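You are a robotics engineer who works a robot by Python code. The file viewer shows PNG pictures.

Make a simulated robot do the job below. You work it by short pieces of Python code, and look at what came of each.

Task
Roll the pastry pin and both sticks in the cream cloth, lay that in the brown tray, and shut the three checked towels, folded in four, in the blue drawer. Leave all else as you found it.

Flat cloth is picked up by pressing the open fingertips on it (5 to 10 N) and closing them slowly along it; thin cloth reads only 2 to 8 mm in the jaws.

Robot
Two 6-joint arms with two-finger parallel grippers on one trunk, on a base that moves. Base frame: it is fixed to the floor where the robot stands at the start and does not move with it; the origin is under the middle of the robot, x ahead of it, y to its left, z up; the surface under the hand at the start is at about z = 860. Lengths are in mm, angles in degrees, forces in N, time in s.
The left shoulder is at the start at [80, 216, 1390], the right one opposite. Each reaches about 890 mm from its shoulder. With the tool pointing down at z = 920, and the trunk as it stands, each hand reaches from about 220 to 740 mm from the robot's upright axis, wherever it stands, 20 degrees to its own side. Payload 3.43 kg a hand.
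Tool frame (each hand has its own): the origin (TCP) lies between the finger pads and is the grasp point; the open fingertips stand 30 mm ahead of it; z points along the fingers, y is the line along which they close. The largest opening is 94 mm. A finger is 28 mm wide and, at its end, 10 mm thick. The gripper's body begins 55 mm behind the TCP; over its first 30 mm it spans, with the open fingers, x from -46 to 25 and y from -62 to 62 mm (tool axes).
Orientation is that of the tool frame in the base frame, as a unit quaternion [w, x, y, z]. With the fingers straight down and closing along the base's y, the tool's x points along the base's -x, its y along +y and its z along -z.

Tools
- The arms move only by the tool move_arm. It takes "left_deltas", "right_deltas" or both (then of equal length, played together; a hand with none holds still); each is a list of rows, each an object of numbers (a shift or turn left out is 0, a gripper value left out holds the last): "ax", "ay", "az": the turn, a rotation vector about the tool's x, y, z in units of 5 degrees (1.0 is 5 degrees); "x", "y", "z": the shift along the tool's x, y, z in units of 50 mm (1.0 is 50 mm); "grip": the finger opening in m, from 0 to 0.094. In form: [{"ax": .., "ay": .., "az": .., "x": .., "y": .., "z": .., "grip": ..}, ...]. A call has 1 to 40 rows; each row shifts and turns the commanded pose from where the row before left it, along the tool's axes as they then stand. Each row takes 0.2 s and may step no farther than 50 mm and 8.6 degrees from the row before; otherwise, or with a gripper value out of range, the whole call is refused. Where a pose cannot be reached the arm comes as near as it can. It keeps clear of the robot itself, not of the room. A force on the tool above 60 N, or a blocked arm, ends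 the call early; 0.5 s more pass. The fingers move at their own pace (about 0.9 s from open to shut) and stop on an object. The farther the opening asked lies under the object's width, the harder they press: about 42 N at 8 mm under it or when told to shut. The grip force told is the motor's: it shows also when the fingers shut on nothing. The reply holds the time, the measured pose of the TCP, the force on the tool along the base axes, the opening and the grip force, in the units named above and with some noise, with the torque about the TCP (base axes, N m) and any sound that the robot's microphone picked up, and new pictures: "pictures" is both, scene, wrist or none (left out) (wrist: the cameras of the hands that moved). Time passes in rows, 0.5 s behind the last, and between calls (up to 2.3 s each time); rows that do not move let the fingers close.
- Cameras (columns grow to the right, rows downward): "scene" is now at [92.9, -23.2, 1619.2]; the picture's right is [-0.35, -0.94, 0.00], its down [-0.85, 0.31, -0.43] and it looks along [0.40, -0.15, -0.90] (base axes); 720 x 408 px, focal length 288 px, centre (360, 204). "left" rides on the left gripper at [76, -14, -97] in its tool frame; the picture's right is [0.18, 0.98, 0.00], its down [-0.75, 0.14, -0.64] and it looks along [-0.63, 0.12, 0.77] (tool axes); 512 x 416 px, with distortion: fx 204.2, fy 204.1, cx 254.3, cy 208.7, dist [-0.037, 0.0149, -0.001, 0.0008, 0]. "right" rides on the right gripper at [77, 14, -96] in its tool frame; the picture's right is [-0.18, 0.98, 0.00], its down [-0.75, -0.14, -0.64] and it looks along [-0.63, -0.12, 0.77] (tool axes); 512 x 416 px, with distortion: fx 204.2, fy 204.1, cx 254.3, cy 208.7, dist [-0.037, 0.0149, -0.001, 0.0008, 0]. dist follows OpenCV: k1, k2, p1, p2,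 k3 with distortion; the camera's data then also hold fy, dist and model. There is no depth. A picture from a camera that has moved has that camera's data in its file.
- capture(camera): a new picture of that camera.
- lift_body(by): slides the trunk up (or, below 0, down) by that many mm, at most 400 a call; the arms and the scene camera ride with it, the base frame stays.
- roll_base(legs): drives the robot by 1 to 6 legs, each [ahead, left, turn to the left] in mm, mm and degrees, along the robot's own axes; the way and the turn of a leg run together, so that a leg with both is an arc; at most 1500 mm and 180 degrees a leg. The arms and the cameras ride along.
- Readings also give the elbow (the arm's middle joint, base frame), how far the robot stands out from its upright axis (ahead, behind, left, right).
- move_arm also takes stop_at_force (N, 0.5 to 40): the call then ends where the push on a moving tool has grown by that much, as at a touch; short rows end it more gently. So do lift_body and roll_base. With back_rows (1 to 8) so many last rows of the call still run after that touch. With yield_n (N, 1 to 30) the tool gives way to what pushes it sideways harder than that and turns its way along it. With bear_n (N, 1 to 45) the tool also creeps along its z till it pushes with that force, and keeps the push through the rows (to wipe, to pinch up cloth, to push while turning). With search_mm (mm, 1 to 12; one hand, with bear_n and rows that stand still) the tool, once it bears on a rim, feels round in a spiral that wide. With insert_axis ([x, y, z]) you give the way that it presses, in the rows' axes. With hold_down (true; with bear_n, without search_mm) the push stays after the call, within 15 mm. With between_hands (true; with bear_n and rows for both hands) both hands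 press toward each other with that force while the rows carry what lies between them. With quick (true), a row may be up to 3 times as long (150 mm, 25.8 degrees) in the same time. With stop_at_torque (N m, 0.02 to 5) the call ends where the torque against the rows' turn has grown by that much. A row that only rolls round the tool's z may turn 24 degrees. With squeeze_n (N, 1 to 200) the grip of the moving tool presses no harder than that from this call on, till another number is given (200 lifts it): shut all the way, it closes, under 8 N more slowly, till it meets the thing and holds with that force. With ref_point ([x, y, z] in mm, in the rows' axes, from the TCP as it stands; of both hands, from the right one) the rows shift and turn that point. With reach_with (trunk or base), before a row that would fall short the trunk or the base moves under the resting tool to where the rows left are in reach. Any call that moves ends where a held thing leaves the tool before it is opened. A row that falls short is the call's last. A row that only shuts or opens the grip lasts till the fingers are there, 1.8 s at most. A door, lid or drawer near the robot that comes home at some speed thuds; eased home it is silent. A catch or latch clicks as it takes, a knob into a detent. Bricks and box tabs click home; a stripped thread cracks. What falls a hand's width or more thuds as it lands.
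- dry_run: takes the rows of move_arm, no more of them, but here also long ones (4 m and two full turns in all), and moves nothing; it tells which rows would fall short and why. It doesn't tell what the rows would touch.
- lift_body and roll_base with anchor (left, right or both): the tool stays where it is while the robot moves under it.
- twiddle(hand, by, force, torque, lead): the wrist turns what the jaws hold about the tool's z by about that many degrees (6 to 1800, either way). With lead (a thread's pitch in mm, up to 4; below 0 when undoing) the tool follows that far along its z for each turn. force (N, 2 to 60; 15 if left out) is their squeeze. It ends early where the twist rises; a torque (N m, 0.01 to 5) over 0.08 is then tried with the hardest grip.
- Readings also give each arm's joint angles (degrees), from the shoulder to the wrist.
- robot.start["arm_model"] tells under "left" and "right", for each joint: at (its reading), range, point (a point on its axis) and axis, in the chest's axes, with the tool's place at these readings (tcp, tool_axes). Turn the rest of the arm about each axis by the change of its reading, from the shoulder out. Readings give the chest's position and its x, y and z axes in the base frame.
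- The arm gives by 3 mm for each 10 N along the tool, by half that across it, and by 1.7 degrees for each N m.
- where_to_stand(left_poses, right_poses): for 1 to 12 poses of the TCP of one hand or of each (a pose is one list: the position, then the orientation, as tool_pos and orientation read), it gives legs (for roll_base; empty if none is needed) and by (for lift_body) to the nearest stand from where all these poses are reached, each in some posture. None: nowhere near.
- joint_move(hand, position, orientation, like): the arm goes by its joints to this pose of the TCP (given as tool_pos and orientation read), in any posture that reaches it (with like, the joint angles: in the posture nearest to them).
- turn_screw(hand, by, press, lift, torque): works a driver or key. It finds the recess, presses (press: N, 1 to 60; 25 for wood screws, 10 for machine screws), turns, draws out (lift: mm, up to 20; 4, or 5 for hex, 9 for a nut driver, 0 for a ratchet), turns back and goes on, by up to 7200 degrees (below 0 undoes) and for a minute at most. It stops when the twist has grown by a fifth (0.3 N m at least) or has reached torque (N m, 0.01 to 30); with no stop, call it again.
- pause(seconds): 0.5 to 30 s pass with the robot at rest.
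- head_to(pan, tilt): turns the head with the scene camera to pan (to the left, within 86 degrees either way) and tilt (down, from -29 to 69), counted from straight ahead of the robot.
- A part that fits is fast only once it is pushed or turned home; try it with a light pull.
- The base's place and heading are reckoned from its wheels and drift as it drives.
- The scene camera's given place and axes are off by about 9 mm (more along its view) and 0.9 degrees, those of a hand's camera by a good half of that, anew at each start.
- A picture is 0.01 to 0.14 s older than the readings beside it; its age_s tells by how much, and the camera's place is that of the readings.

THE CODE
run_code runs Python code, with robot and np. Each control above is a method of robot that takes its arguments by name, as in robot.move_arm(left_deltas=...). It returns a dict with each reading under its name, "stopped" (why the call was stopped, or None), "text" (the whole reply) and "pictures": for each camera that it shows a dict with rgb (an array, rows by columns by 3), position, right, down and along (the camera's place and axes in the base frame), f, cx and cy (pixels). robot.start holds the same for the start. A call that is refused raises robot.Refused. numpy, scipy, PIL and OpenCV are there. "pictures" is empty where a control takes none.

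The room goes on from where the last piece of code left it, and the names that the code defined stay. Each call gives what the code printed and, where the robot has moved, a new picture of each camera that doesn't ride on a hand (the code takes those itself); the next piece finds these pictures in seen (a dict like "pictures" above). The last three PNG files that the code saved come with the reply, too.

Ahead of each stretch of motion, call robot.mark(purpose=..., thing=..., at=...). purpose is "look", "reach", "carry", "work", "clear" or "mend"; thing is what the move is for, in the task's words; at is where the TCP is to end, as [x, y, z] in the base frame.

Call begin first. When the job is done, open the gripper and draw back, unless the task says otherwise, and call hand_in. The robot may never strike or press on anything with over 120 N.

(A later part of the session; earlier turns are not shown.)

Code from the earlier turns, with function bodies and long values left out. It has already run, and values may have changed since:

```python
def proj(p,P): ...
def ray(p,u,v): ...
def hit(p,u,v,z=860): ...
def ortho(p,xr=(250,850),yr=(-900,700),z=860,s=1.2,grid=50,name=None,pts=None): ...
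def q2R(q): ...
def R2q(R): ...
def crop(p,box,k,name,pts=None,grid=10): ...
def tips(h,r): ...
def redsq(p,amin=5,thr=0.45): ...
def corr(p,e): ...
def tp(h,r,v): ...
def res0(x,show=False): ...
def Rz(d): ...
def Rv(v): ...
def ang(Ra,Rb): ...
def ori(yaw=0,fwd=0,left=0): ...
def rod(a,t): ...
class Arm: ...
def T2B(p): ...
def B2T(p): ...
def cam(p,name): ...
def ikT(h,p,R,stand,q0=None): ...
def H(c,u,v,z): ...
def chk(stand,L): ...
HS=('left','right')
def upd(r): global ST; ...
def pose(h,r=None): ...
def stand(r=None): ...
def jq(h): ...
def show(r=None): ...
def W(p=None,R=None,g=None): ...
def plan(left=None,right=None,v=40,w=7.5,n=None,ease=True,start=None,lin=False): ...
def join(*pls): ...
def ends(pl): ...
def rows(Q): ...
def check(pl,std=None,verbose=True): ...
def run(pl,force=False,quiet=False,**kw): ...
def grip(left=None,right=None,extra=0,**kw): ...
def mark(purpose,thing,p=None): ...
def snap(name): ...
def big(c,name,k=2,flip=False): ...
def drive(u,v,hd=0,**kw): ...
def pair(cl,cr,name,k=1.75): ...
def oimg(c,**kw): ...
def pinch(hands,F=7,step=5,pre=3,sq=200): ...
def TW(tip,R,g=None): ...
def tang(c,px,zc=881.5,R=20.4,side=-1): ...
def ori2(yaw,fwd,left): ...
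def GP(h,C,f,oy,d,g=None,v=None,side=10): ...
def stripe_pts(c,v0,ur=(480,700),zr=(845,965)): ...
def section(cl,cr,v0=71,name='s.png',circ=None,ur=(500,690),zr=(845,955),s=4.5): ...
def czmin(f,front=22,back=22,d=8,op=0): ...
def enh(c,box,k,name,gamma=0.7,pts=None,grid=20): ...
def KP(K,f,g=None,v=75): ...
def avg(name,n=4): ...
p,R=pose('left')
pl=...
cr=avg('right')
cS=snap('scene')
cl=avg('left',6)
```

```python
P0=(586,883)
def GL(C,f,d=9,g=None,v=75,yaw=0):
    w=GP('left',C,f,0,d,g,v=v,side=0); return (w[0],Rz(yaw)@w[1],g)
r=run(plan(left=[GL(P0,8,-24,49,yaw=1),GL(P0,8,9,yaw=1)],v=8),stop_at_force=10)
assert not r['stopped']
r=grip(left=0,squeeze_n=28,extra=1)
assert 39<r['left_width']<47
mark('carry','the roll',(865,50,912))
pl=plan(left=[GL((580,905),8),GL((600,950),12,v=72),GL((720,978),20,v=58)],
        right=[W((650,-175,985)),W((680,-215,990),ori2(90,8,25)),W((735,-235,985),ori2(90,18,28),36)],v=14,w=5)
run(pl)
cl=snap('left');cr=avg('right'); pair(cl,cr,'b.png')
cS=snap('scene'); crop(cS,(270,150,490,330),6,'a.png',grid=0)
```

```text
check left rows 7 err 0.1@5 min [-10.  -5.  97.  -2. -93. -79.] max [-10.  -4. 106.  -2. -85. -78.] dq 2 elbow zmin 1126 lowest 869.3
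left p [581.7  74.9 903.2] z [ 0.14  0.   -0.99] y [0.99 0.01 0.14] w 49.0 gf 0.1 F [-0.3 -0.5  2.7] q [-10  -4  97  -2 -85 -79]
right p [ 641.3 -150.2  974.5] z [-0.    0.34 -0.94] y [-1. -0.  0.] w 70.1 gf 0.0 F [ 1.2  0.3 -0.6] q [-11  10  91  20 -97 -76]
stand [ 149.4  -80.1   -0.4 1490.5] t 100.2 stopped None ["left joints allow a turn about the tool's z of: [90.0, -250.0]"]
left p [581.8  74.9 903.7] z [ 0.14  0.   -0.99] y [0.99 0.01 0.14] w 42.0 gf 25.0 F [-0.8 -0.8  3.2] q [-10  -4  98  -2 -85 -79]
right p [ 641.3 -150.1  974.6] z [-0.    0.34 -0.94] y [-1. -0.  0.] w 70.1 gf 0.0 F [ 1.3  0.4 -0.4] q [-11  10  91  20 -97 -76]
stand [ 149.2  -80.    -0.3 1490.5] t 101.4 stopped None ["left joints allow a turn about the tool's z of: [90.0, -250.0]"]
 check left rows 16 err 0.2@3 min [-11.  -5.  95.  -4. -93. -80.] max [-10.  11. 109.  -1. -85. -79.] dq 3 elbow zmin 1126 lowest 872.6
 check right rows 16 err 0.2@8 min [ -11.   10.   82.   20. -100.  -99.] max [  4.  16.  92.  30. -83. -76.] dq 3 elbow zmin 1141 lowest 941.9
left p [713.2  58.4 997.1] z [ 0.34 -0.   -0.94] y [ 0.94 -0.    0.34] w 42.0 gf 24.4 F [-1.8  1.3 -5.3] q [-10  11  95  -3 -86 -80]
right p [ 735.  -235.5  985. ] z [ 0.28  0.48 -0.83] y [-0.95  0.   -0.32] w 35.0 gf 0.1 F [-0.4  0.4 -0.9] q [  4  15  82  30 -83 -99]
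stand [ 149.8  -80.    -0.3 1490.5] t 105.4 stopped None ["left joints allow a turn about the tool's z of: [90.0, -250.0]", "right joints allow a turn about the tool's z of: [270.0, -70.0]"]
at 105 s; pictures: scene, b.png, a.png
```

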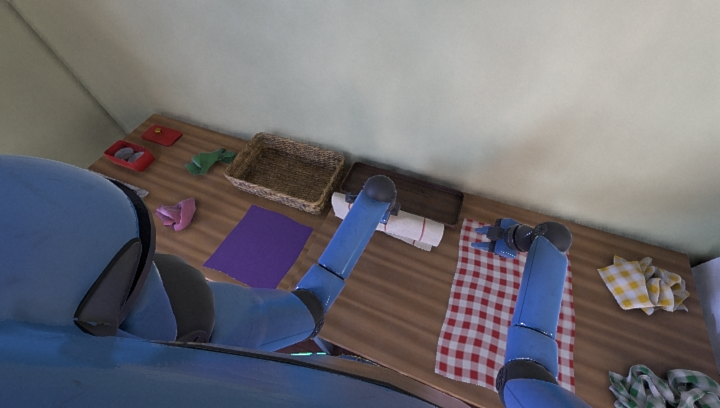

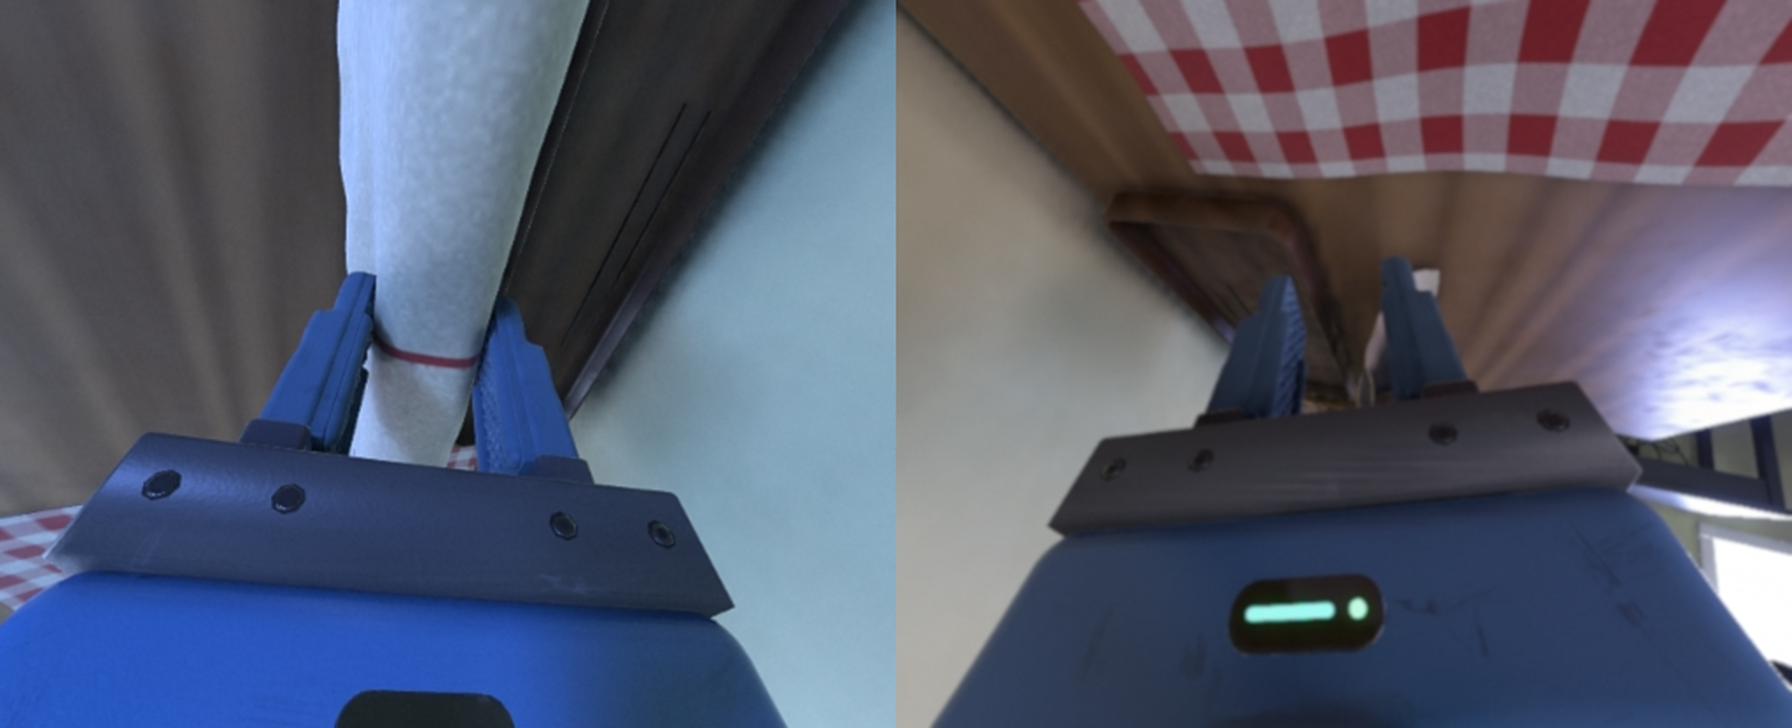

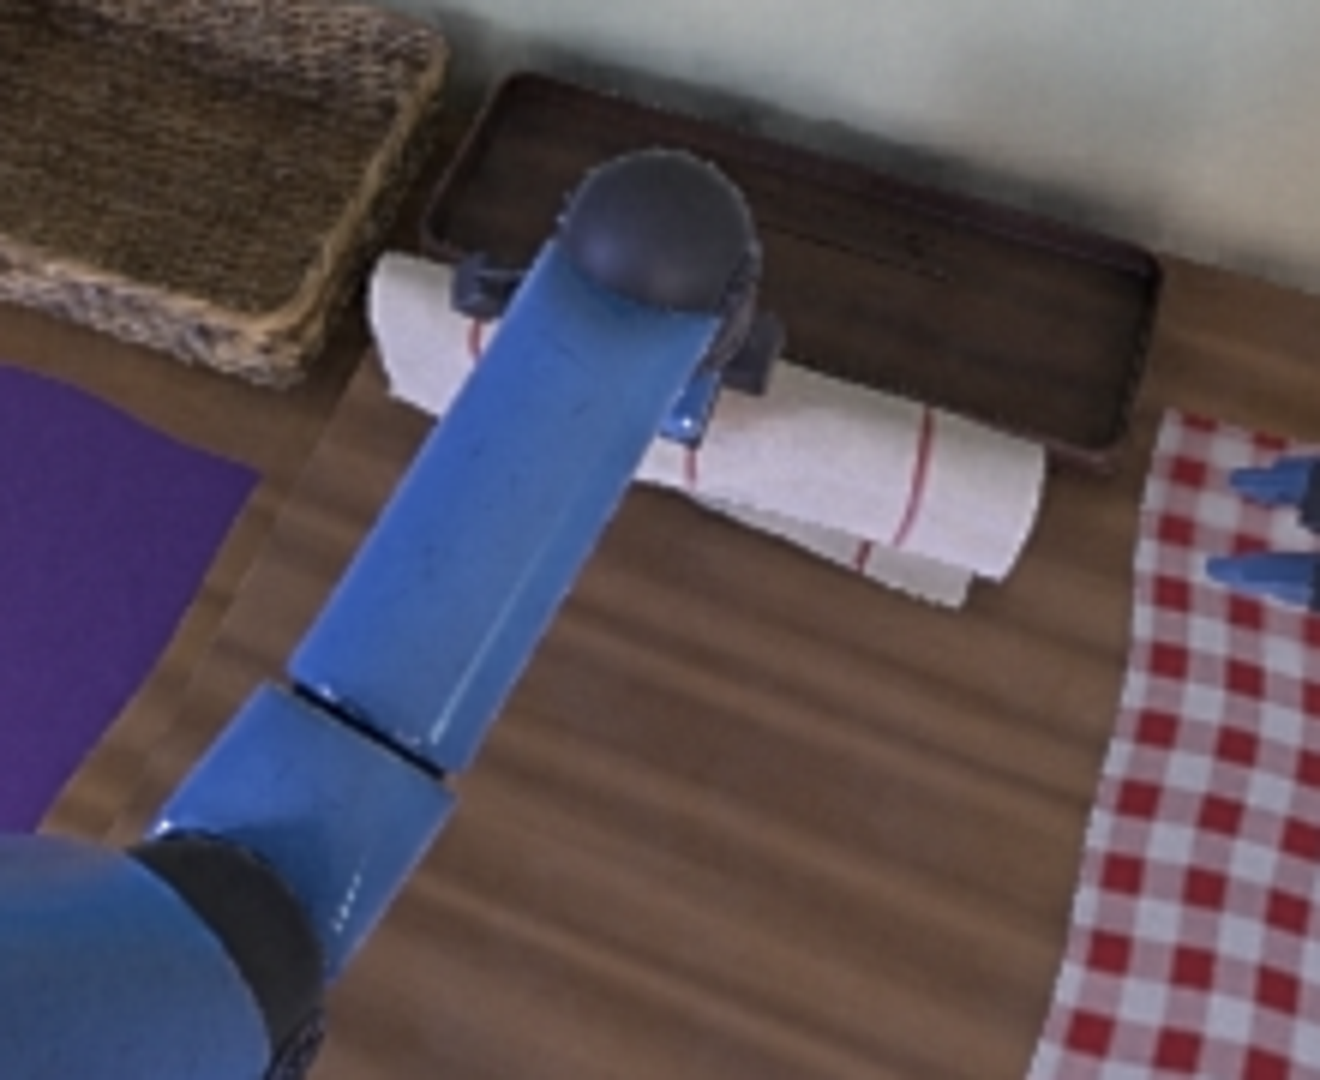

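```python
def hitp(c,px,ax,val):
    d=ray(c,*px); return (c['position']+d*(val-c['position'][ax])/d[ax]).round(0)
for nm,px in [('sling bottom R',(897,546)),('sling R end',(1000,580)),('sling mid',(692,487)),('sling L end',(392,392))]:
    print(nm,[hitp(cS,(270+px[0]/6,150+px[1]/6),0,u) for u in(705,715)])
print('tail edge',hitp(cS,(270+861/6,150+569/6),2,861),hitp(cS,(270+962/6,150+605/6),2,861))
print('top R',hitp(cS,(270+1042/6,150+445/6),2,990),'top L',hitp(cS,(270+385/6,150+255/6),2,990))
s=stand()
for zc in(1345,1370):
  for h in HS: print(zc,h,ikT(h,*pose(h),(s[0],s[1],s[2],zc),jq(h))[:2])
  for C,f in(((860,975),14),((910,943),12),((875,892),33)):
    w=GL(C,f,v=50); print(zc,C,ikT('left',w[0],w[1],(s[0],s[1],s[2],zc),jq('left'))[:2])
```

```text
sling bottom R [array([705., -65., 904.]), array([715., -66., 886.])]
sling R end [array([ 705., -121.,  903.]), array([ 715., -122.,  885.])]
sling mid [array([705.,  49., 896.]), array([715.,  51., 878.])]
sling L end [array([705., 229., 894.]), array([715., 235., 875.])]
tail edge [708. -51. 861.] [ 706. -108.  861.]
top R [ 737. -117.  990.] top L [731. 236. 990.]
1345 left (array([ -10.11543555,   18.90488051,  111.03220355,   -3.63788217, -110.3532648 ,  -81.52754656]), np.float64(0.032455192017386066))
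1345 right (array([   4.38270688,   20.64216106,  101.33387858,   30.88481349, -103.901054  ,  -86.98986964]), np.float64(0.03607967563798359))
1345 (860, 975) (array([ -8.07562793,  42.87409255,  69.99613564,  -2.05684106, -99.02179546, -82.15353883]), np.float64(0.0052728698176252664))
1345 (910, 943) (array([ -7.31670925,  54.93522722,  41.10612558,  -1.59770393, -84.1482136 , -82.34605737]), np.float64(0.16348946521221278))
1345 (875, 892) (array([ -8.92409367,  29.36261866,  73.37051423,  -5.35111885, -70.16844265, -80.39193155]), np.float64(0.011941041539098946))
1370 left (array([ -10.11545989,   16.84933459,  108.94553609,   -3.55218107, -106.22045782,  -81.25394625]), np.float64(0.006078568699688186))
1370 right (array([   4.38284432,   19.08601571,   98.8431229 ,   30.44106749, -100.42070714,  -89.10164078]), np.float64(0.006816237858854925))
1370 (860, 975) (array([ -8.07556236,  41.69550057,  67.5808422 ,  -2.04055812, -95.4303123 , -82.02410674]), np.float64(0.004217108041567018))
1370 (910, 943) (array([ -7.31669215,  55.48570395,  35.51327993,  -1.61899035, -79.11724547, -82.20282454]), np.float64(0.019474696001843032))
1370 (875, 892) (array([ -8.92387321,  29.04190873,  69.41150003,  -5.51357228, -65.90760018, -79.95639471]), np.float64(0.030406096799045015))
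at 105 s; pictures: none, as the robot has not moved
```

```python
r=upd(robot.lift_body(by=-140,anchor='both')); show()
pl=plan(left=[GL((790,987),18,v=53),GL((850,982),15,v=50),GL((895,960),13,v=50),GL((918,945),13,v=50)],v=16,w=5)
run(pl)
cl=snap('left');cr=avg('right'); pair(cl,cr,'b.png')
cS=snap('scene'); crop(cS,(300,110,520,260),6,'a.png',grid=0)
```

```text
left p [713.1  58.1 997.8] z [ 0.34 -0.   -0.94] y [ 0.94 -0.    0.34] w 42.0 gf 24.2 F [-0.8  1.4 -4.7] q [ -10   19  111   -4 -110  -81]
right p [ 734.8 -235.8  985.4] z [ 0.28  0.48 -0.83] y [-0.95  0.   -0.32] w 35.0 gf 0.0 F [ 1.4  1.3 -0.6] q [   4   20  101   31 -103  -87]
stand [ 150.   -80.    -0.3 1349.9] t 108.0 stopped None []
 check left rows 15 err 0.1@1 min [ -10.   19.   38.   -4. -110.  -82.] max [ -7.  56. 111.  -2. -81. -81.] dq 7 elbow zmin 1018 lowest 934.0
left p [913.5  51.6 965.4] z [ 0.23  0.   -0.97] y [0.97 0.   0.23] w 42.0 gf 24.7 F [ 0.2  0.8 -3.8] q [ -7  56  38  -2 -81 -82]
right p [ 734.9 -235.8  985.1] z [ 0.28  0.48 -0.83] y [-0.95  0.   -0.32] w 35.0 gf 0.0 F [ 1.7  1.2 -0.9] q [   4   20  101   31 -103  -87]
stand [ 150.   -80.    -0.3 1350.4] t 111.4 stopped None ["left joints allow a turn about the tool's z of: [90.0, -250.0]"]
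at 112 s; pictures: scene, b.png, a.png
```

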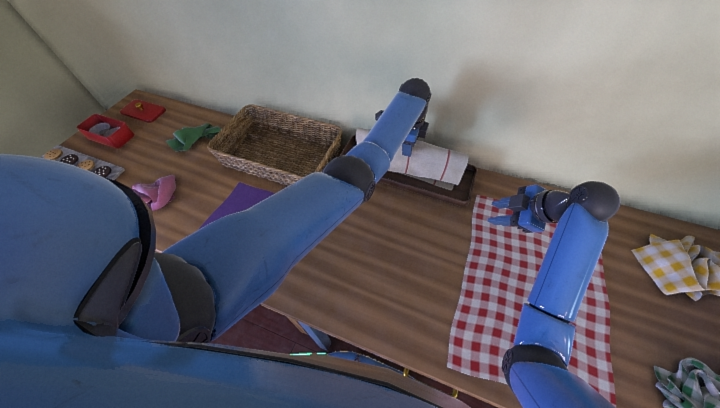

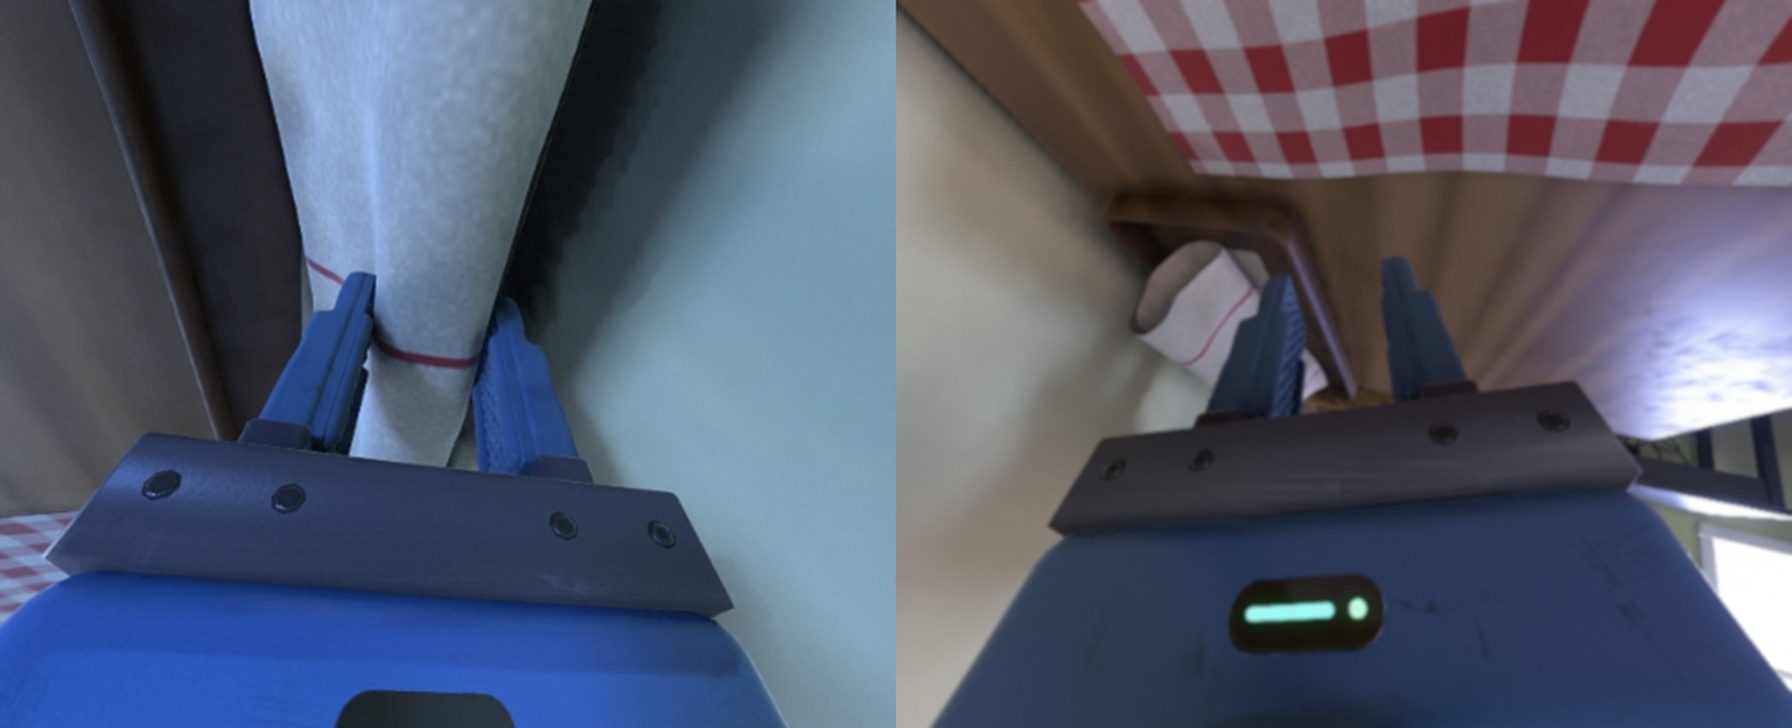

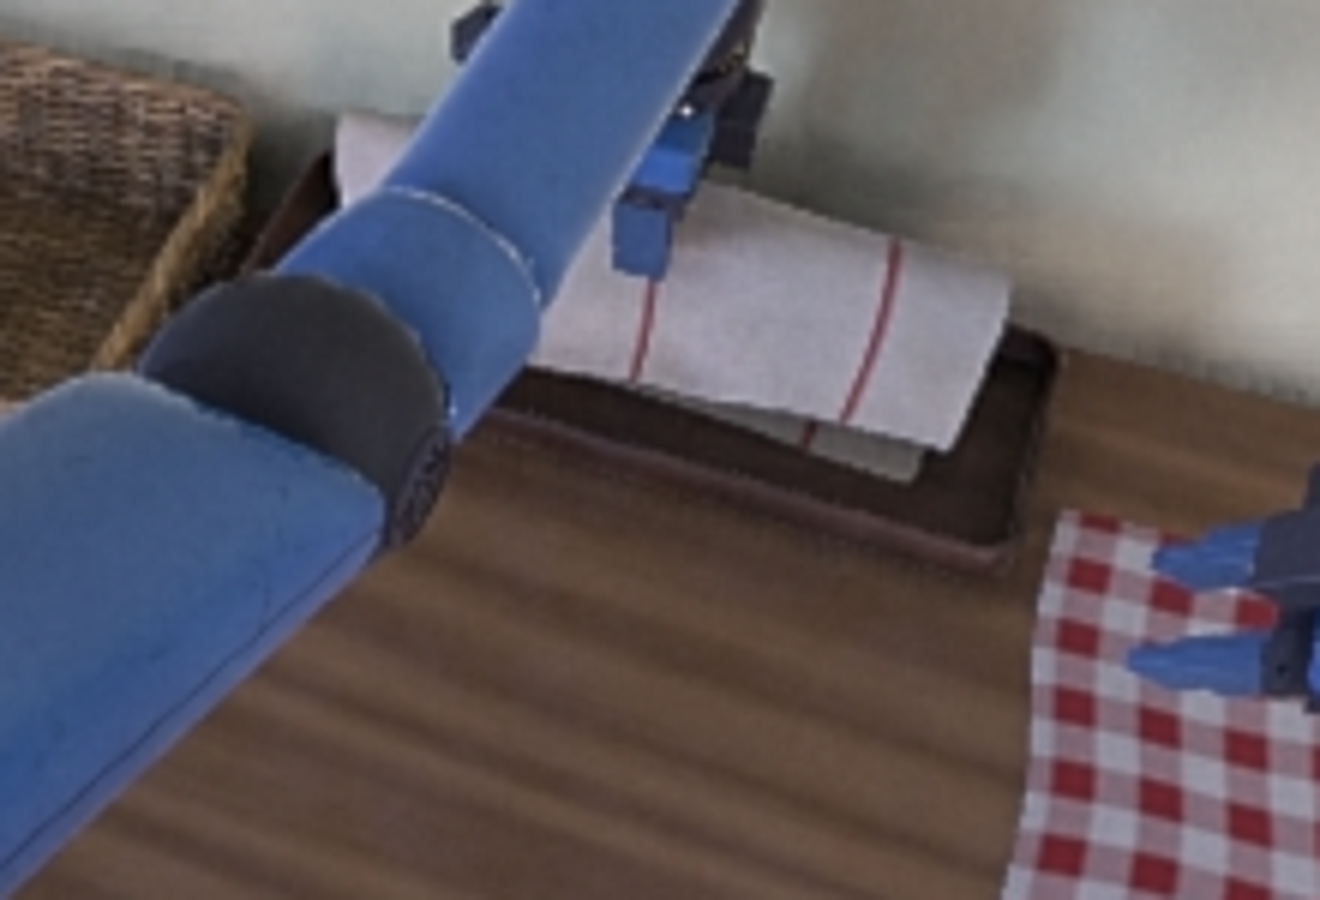

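```python
for nm,px,z in [('tail R stripe',(806,448),864),('tail R corner',(912,483),864),('sling front mid',(633,381),869),('sling front R',(843,423),869),('sling R end',(948,451),869)]:
    print(nm,hitp(cS,(300+px[0]/6,110+px[1]/6),2,z))
print([hitp(cl,(a/1.75,b/1.75),2,870) for a,b in((250,0),(285,150),(307,262))])
enh(cr,(110,110,260,240),7,'c.png',0.7,grid=10)
```

```text
tail R stripe [862. -58. 864.]
tail R corner [ 858. -115.  864.]
sling front mid [870.  41. 869.]
sling front R [881. -72. 869.]
sling R end [ 881. -128.  869.]
[array([858., 132., 870.]), array([865.,  88., 870.]), array([872.,  38., 870.])]
at 112 s; pictures: c.png
```

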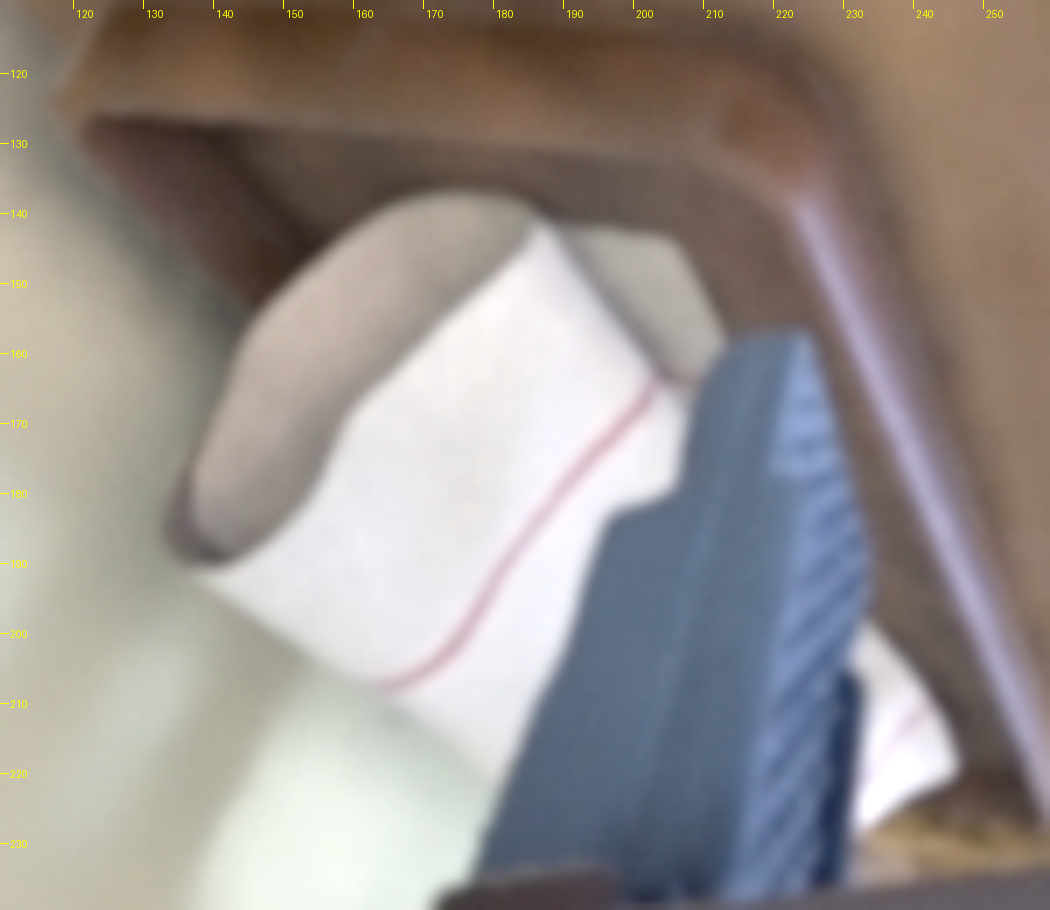

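```python
run(plan(left=[GL((924,963),15,v=50),GL((926,957),15,v=50),GL((924,946),15,v=50)],v=6,w=5),quiet=True)
cl=snap('left');cr=avg('right'); cS=snap('scene')
print([hitp(cl,(a/1.75,b/1.75),2,870) for a,b in((250,0),)])
_=ortho(cl,xr=(820,980),yr=(-40,170),s=4,z=870,grid=20,name='o.png')
crop(cS,(300,110,520,260),6,'a.png',grid=0)
enh(cr,(110,110,260,240),7,'c.png',0.7,grid=10)
```

```text
[array([866., 130., 870.])]
at 114 s; pictures: scene, o.png, a.png, c.png
```

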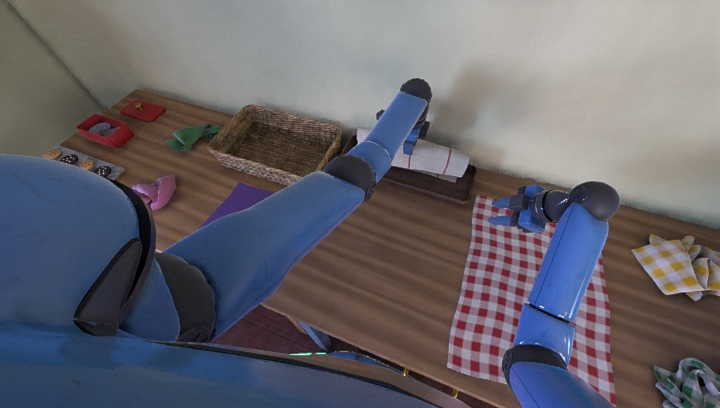

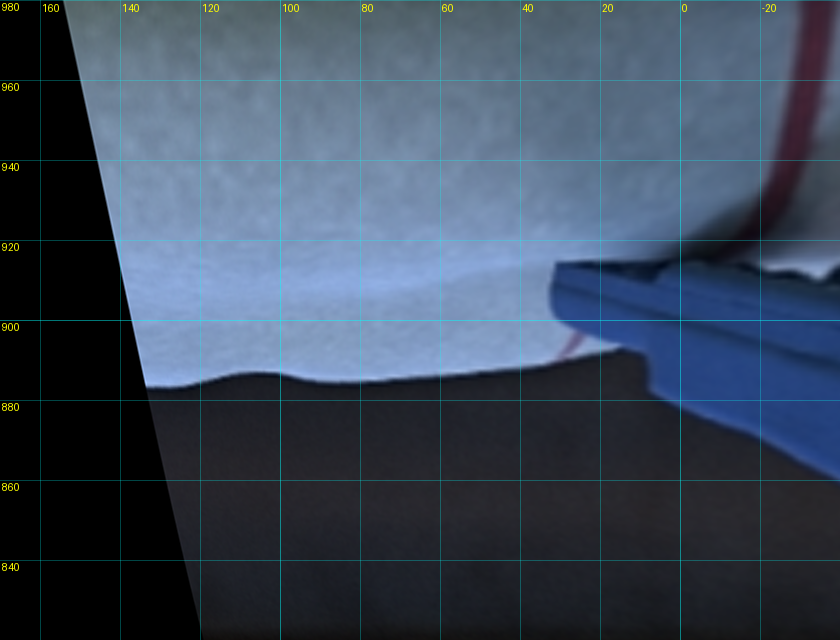

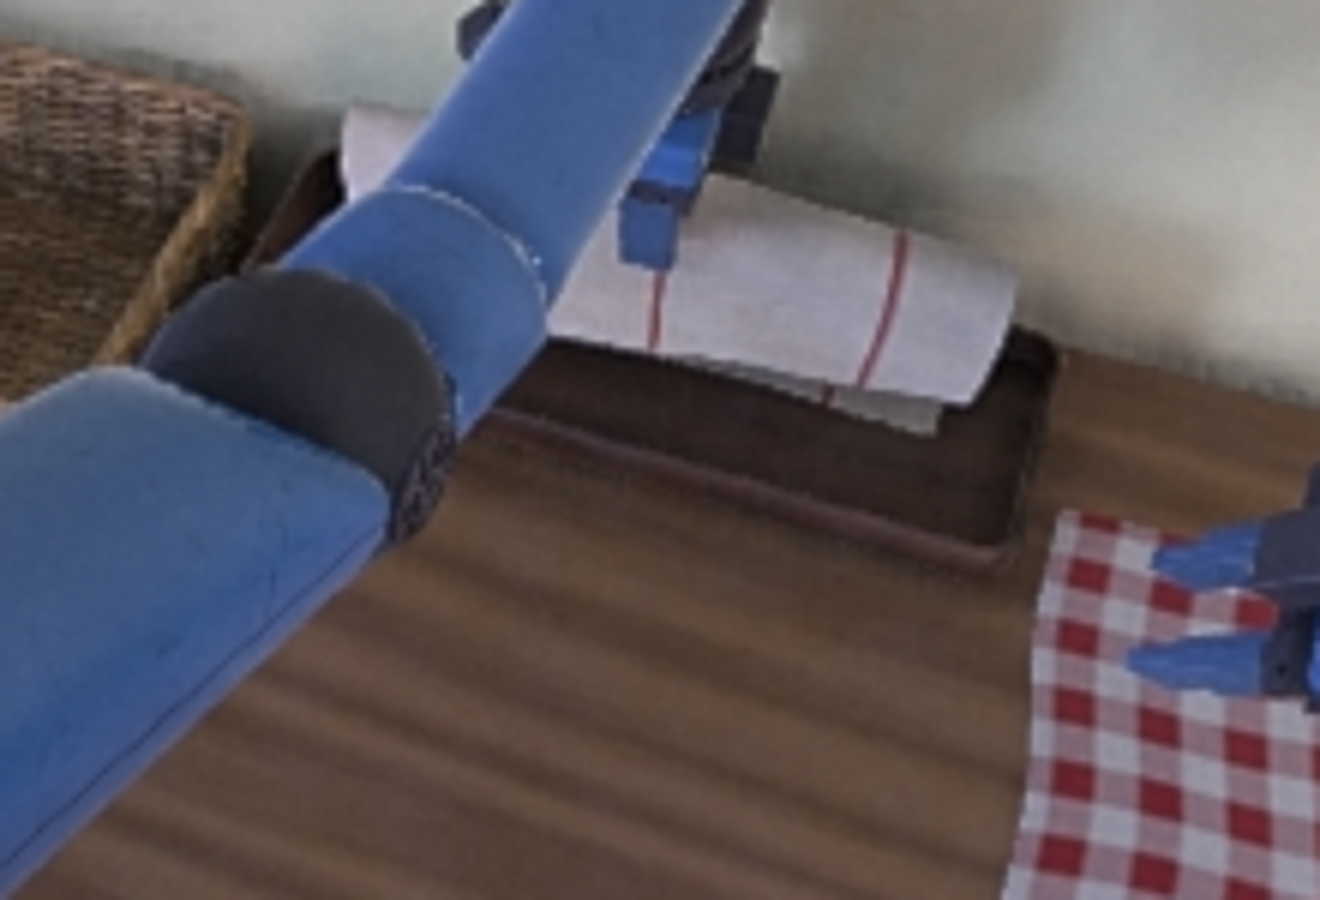

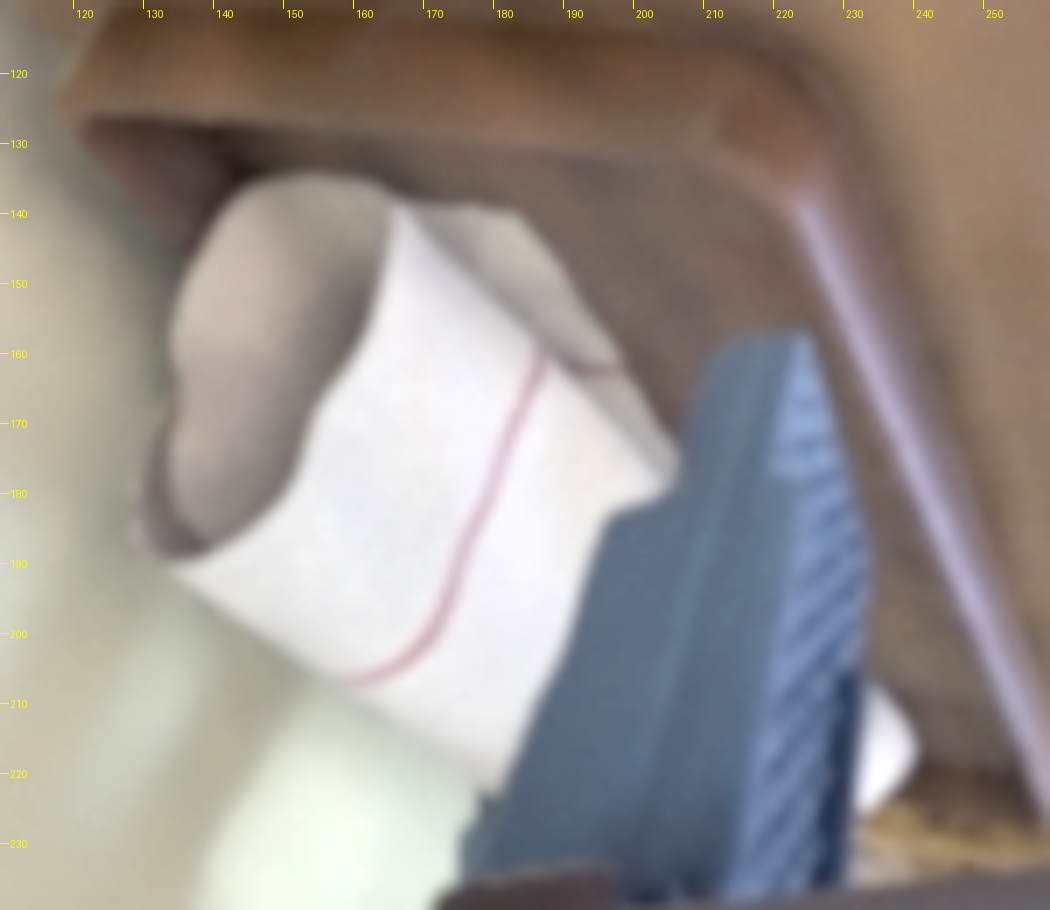

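```python
mark('carry','the roll',(856,50,917))
r=run(plan(left=[GL((903,938),27,v=50),GL((880,917),39,v=50),GL((871,902),44,v=50)],v=9,w=4),stop_at_force=10)
cl=snap('left');cr=avg('right'); cS=snap('scene')
big(cl,'o.png')
crop(cS,(300,110,520,260),6,'a.png',grid=0)
enh(cr,(110,110,260,240),7,'c.png',0.7,grid=10)
```

```text
check left rows 11 err 0.1@11 min [-10.  22.  37.  -8. -81. -82.] max [ -7.  56.  80.  -2. -60. -79.] dq 9 elbow zmin 1030 lowest 888.6
left p [856.6  49.3 916.9] z [ 0.7   0.   -0.72] y [ 0.72 -0.    0.7 ] w 42.0 gf 25.3 F [ 1.6 -1.2 -3.7] q [-10  22  80  -8 -59 -79]
right p [ 734.8 -235.8  985.2] z [ 0.28  0.48 -0.83] y [-0.95  0.   -0.32] w 35.0 gf 0.1 F [ 1.6  1.2 -0.8] q [   4   20  101   31 -103  -87]
stand [ 149.8  -79.9   -0.4 1350.4] t 118.0 stopped None ["left joints allow a turn about the tool's z of: [90.0, -250.0]"]
at 118 s; pictures: scene, o.png, a.png, c.png
```

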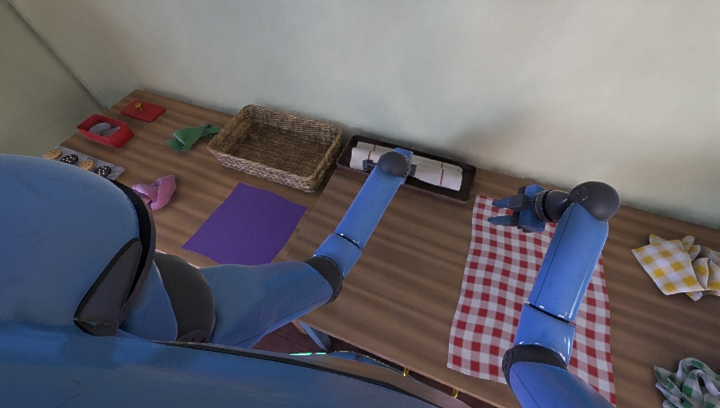

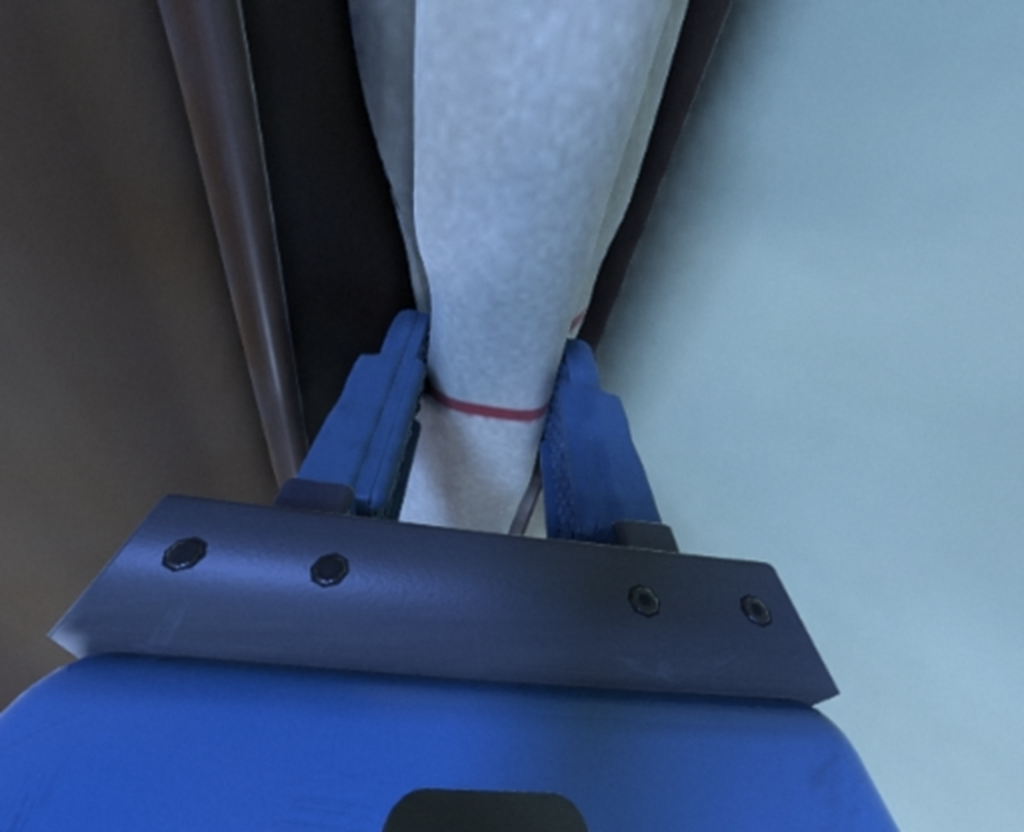

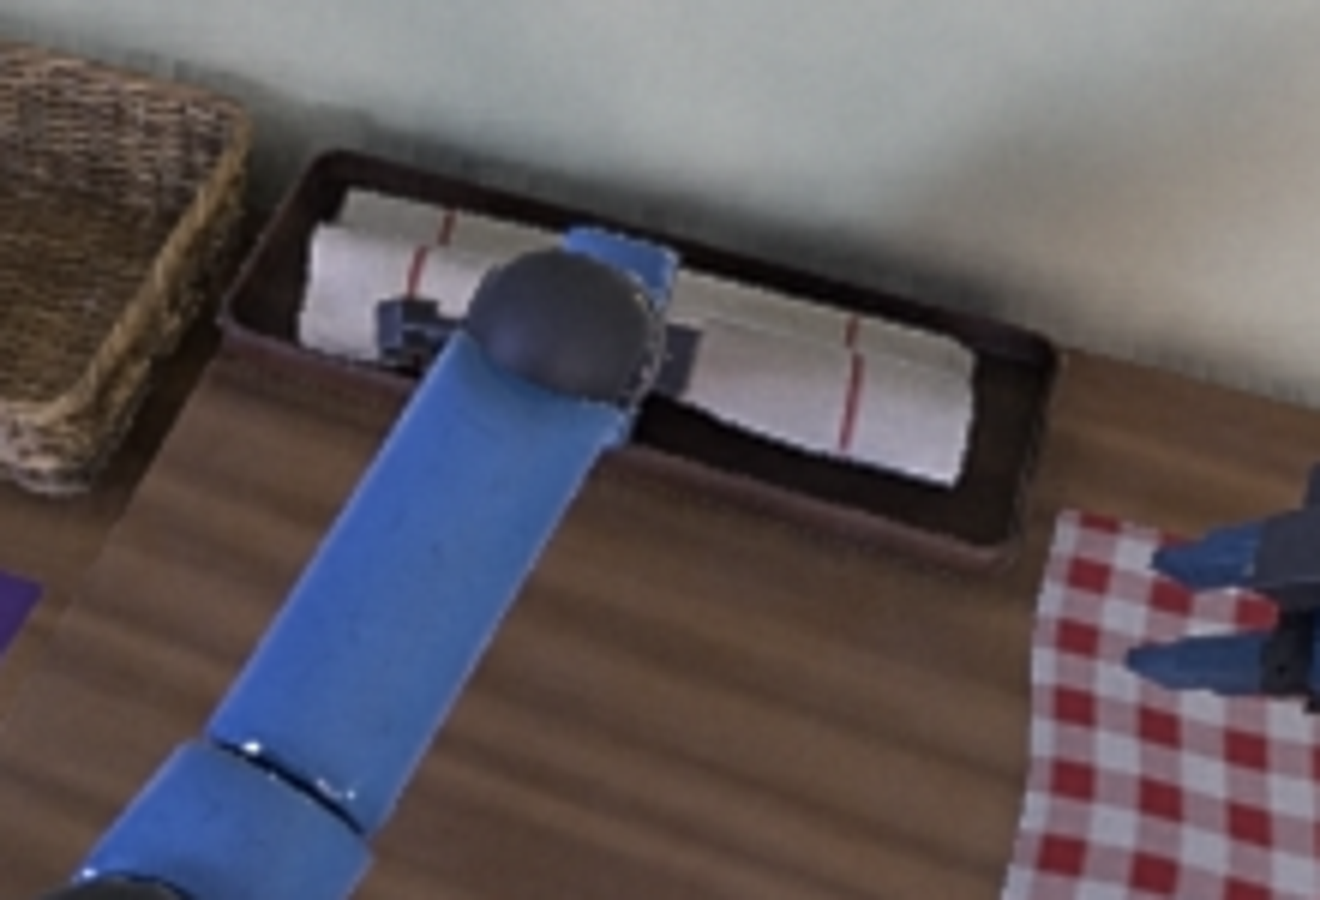

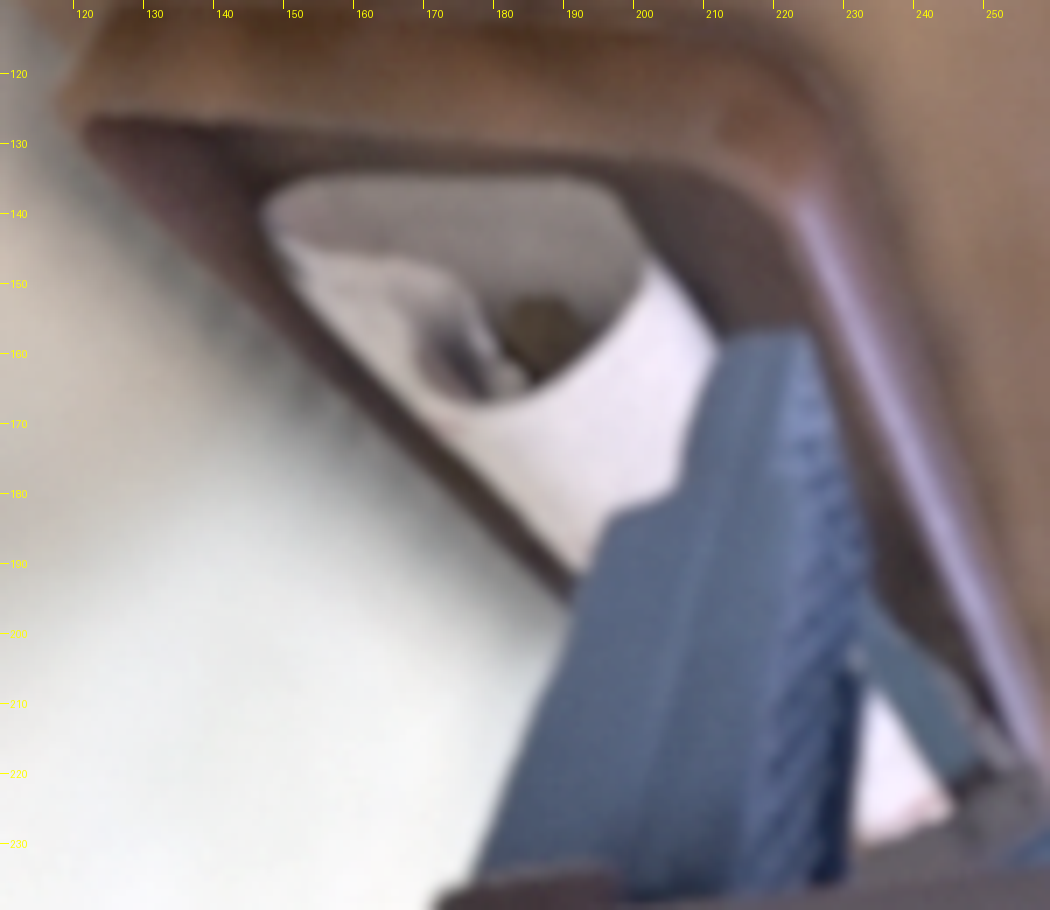

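```python
mark('clear','the roll',(835,50,940))
run(plan(left=[GL((869,899.5),42,v=50)],n=2,ease=False),quiet=True)
grip(left=47)
p,R=pose('left')
mark('reach','the roll',(880,50,940))
pl=plan(left=[W(p-16*R[:,2],None,52),W(p-36*R[:,2]+[4,0,5],ori(-90,35),52),TW((878,50,935),ori(-90,14),12),TW((886,50,921),ori(-90,8),12)],v=14,w=6)
run(pl)
cl=snap('left');cr=avg('right'); cS=snap('scene')
_=ortho(cl,xr=(800,980),yr=(-90,170),s=4.5,z=887,grid=20,name='o.png'); print(cl['position'])
crop(cS,(300,110,520,260),6,'a.png',grid=0)
enh(cr,(110,110,260,240),7,'c.png',0.7,grid=10)
```

```text
left p [854.2  49.8 914.8] z [ 0.67 -0.   -0.74] y [ 0.74 -0.    0.67] w 47.0 gf 0.2 F [-0.5 -0.6 -2.6] q [-10  23  80  -7 -62 -79]
right p [ 734.4 -235.8  985.4] z [ 0.28  0.48 -0.83] y [-0.95  0.   -0.32] w 35.0 gf 0.1 F [ 1.5  0.9 -0.6] q [   4   20  101   31 -103  -87]
stand [ 149.3  -80.1   -0.3 1350.4] t 119.8 stopped None ["left joints allow a turn about the tool's z of: [90.0, -250.0]"]
 check left rows 9 err 0.1@8 min [-10.  21.  44.  -7. -91. -82.] max [ -7.  52.  87.  -1. -62. -79.] dq 10 elbow zmin 1027 lowest 870.1
left p [881.6  50.3 951.2] z [ 0.14 -0.   -0.99] y [0.99 0.01 0.14] w 12.2 gf 0.1 F [ 1.8 -2.  -1.4] q [ -7  52  44  -1 -88 -82]
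right p [ 734.4 -235.8  985.4] z [ 0.28  0.48 -0.83] y [-0.95  0.   -0.32] w 35.0 gf 0.1 F [ 1.5  0.8 -0.7] q [   4   20  101   31 -103  -87]
stand [ 149.3  -80.1   -0.3 1350.4] t 122.2 stopped None ["left joints allow a turn about the tool's z of: [90.0, -250.0]"]
[ 861.18605466  124.29140188 1038.73621682]
at 122 s; pictures: scene, o.png, a.png, c.png
```

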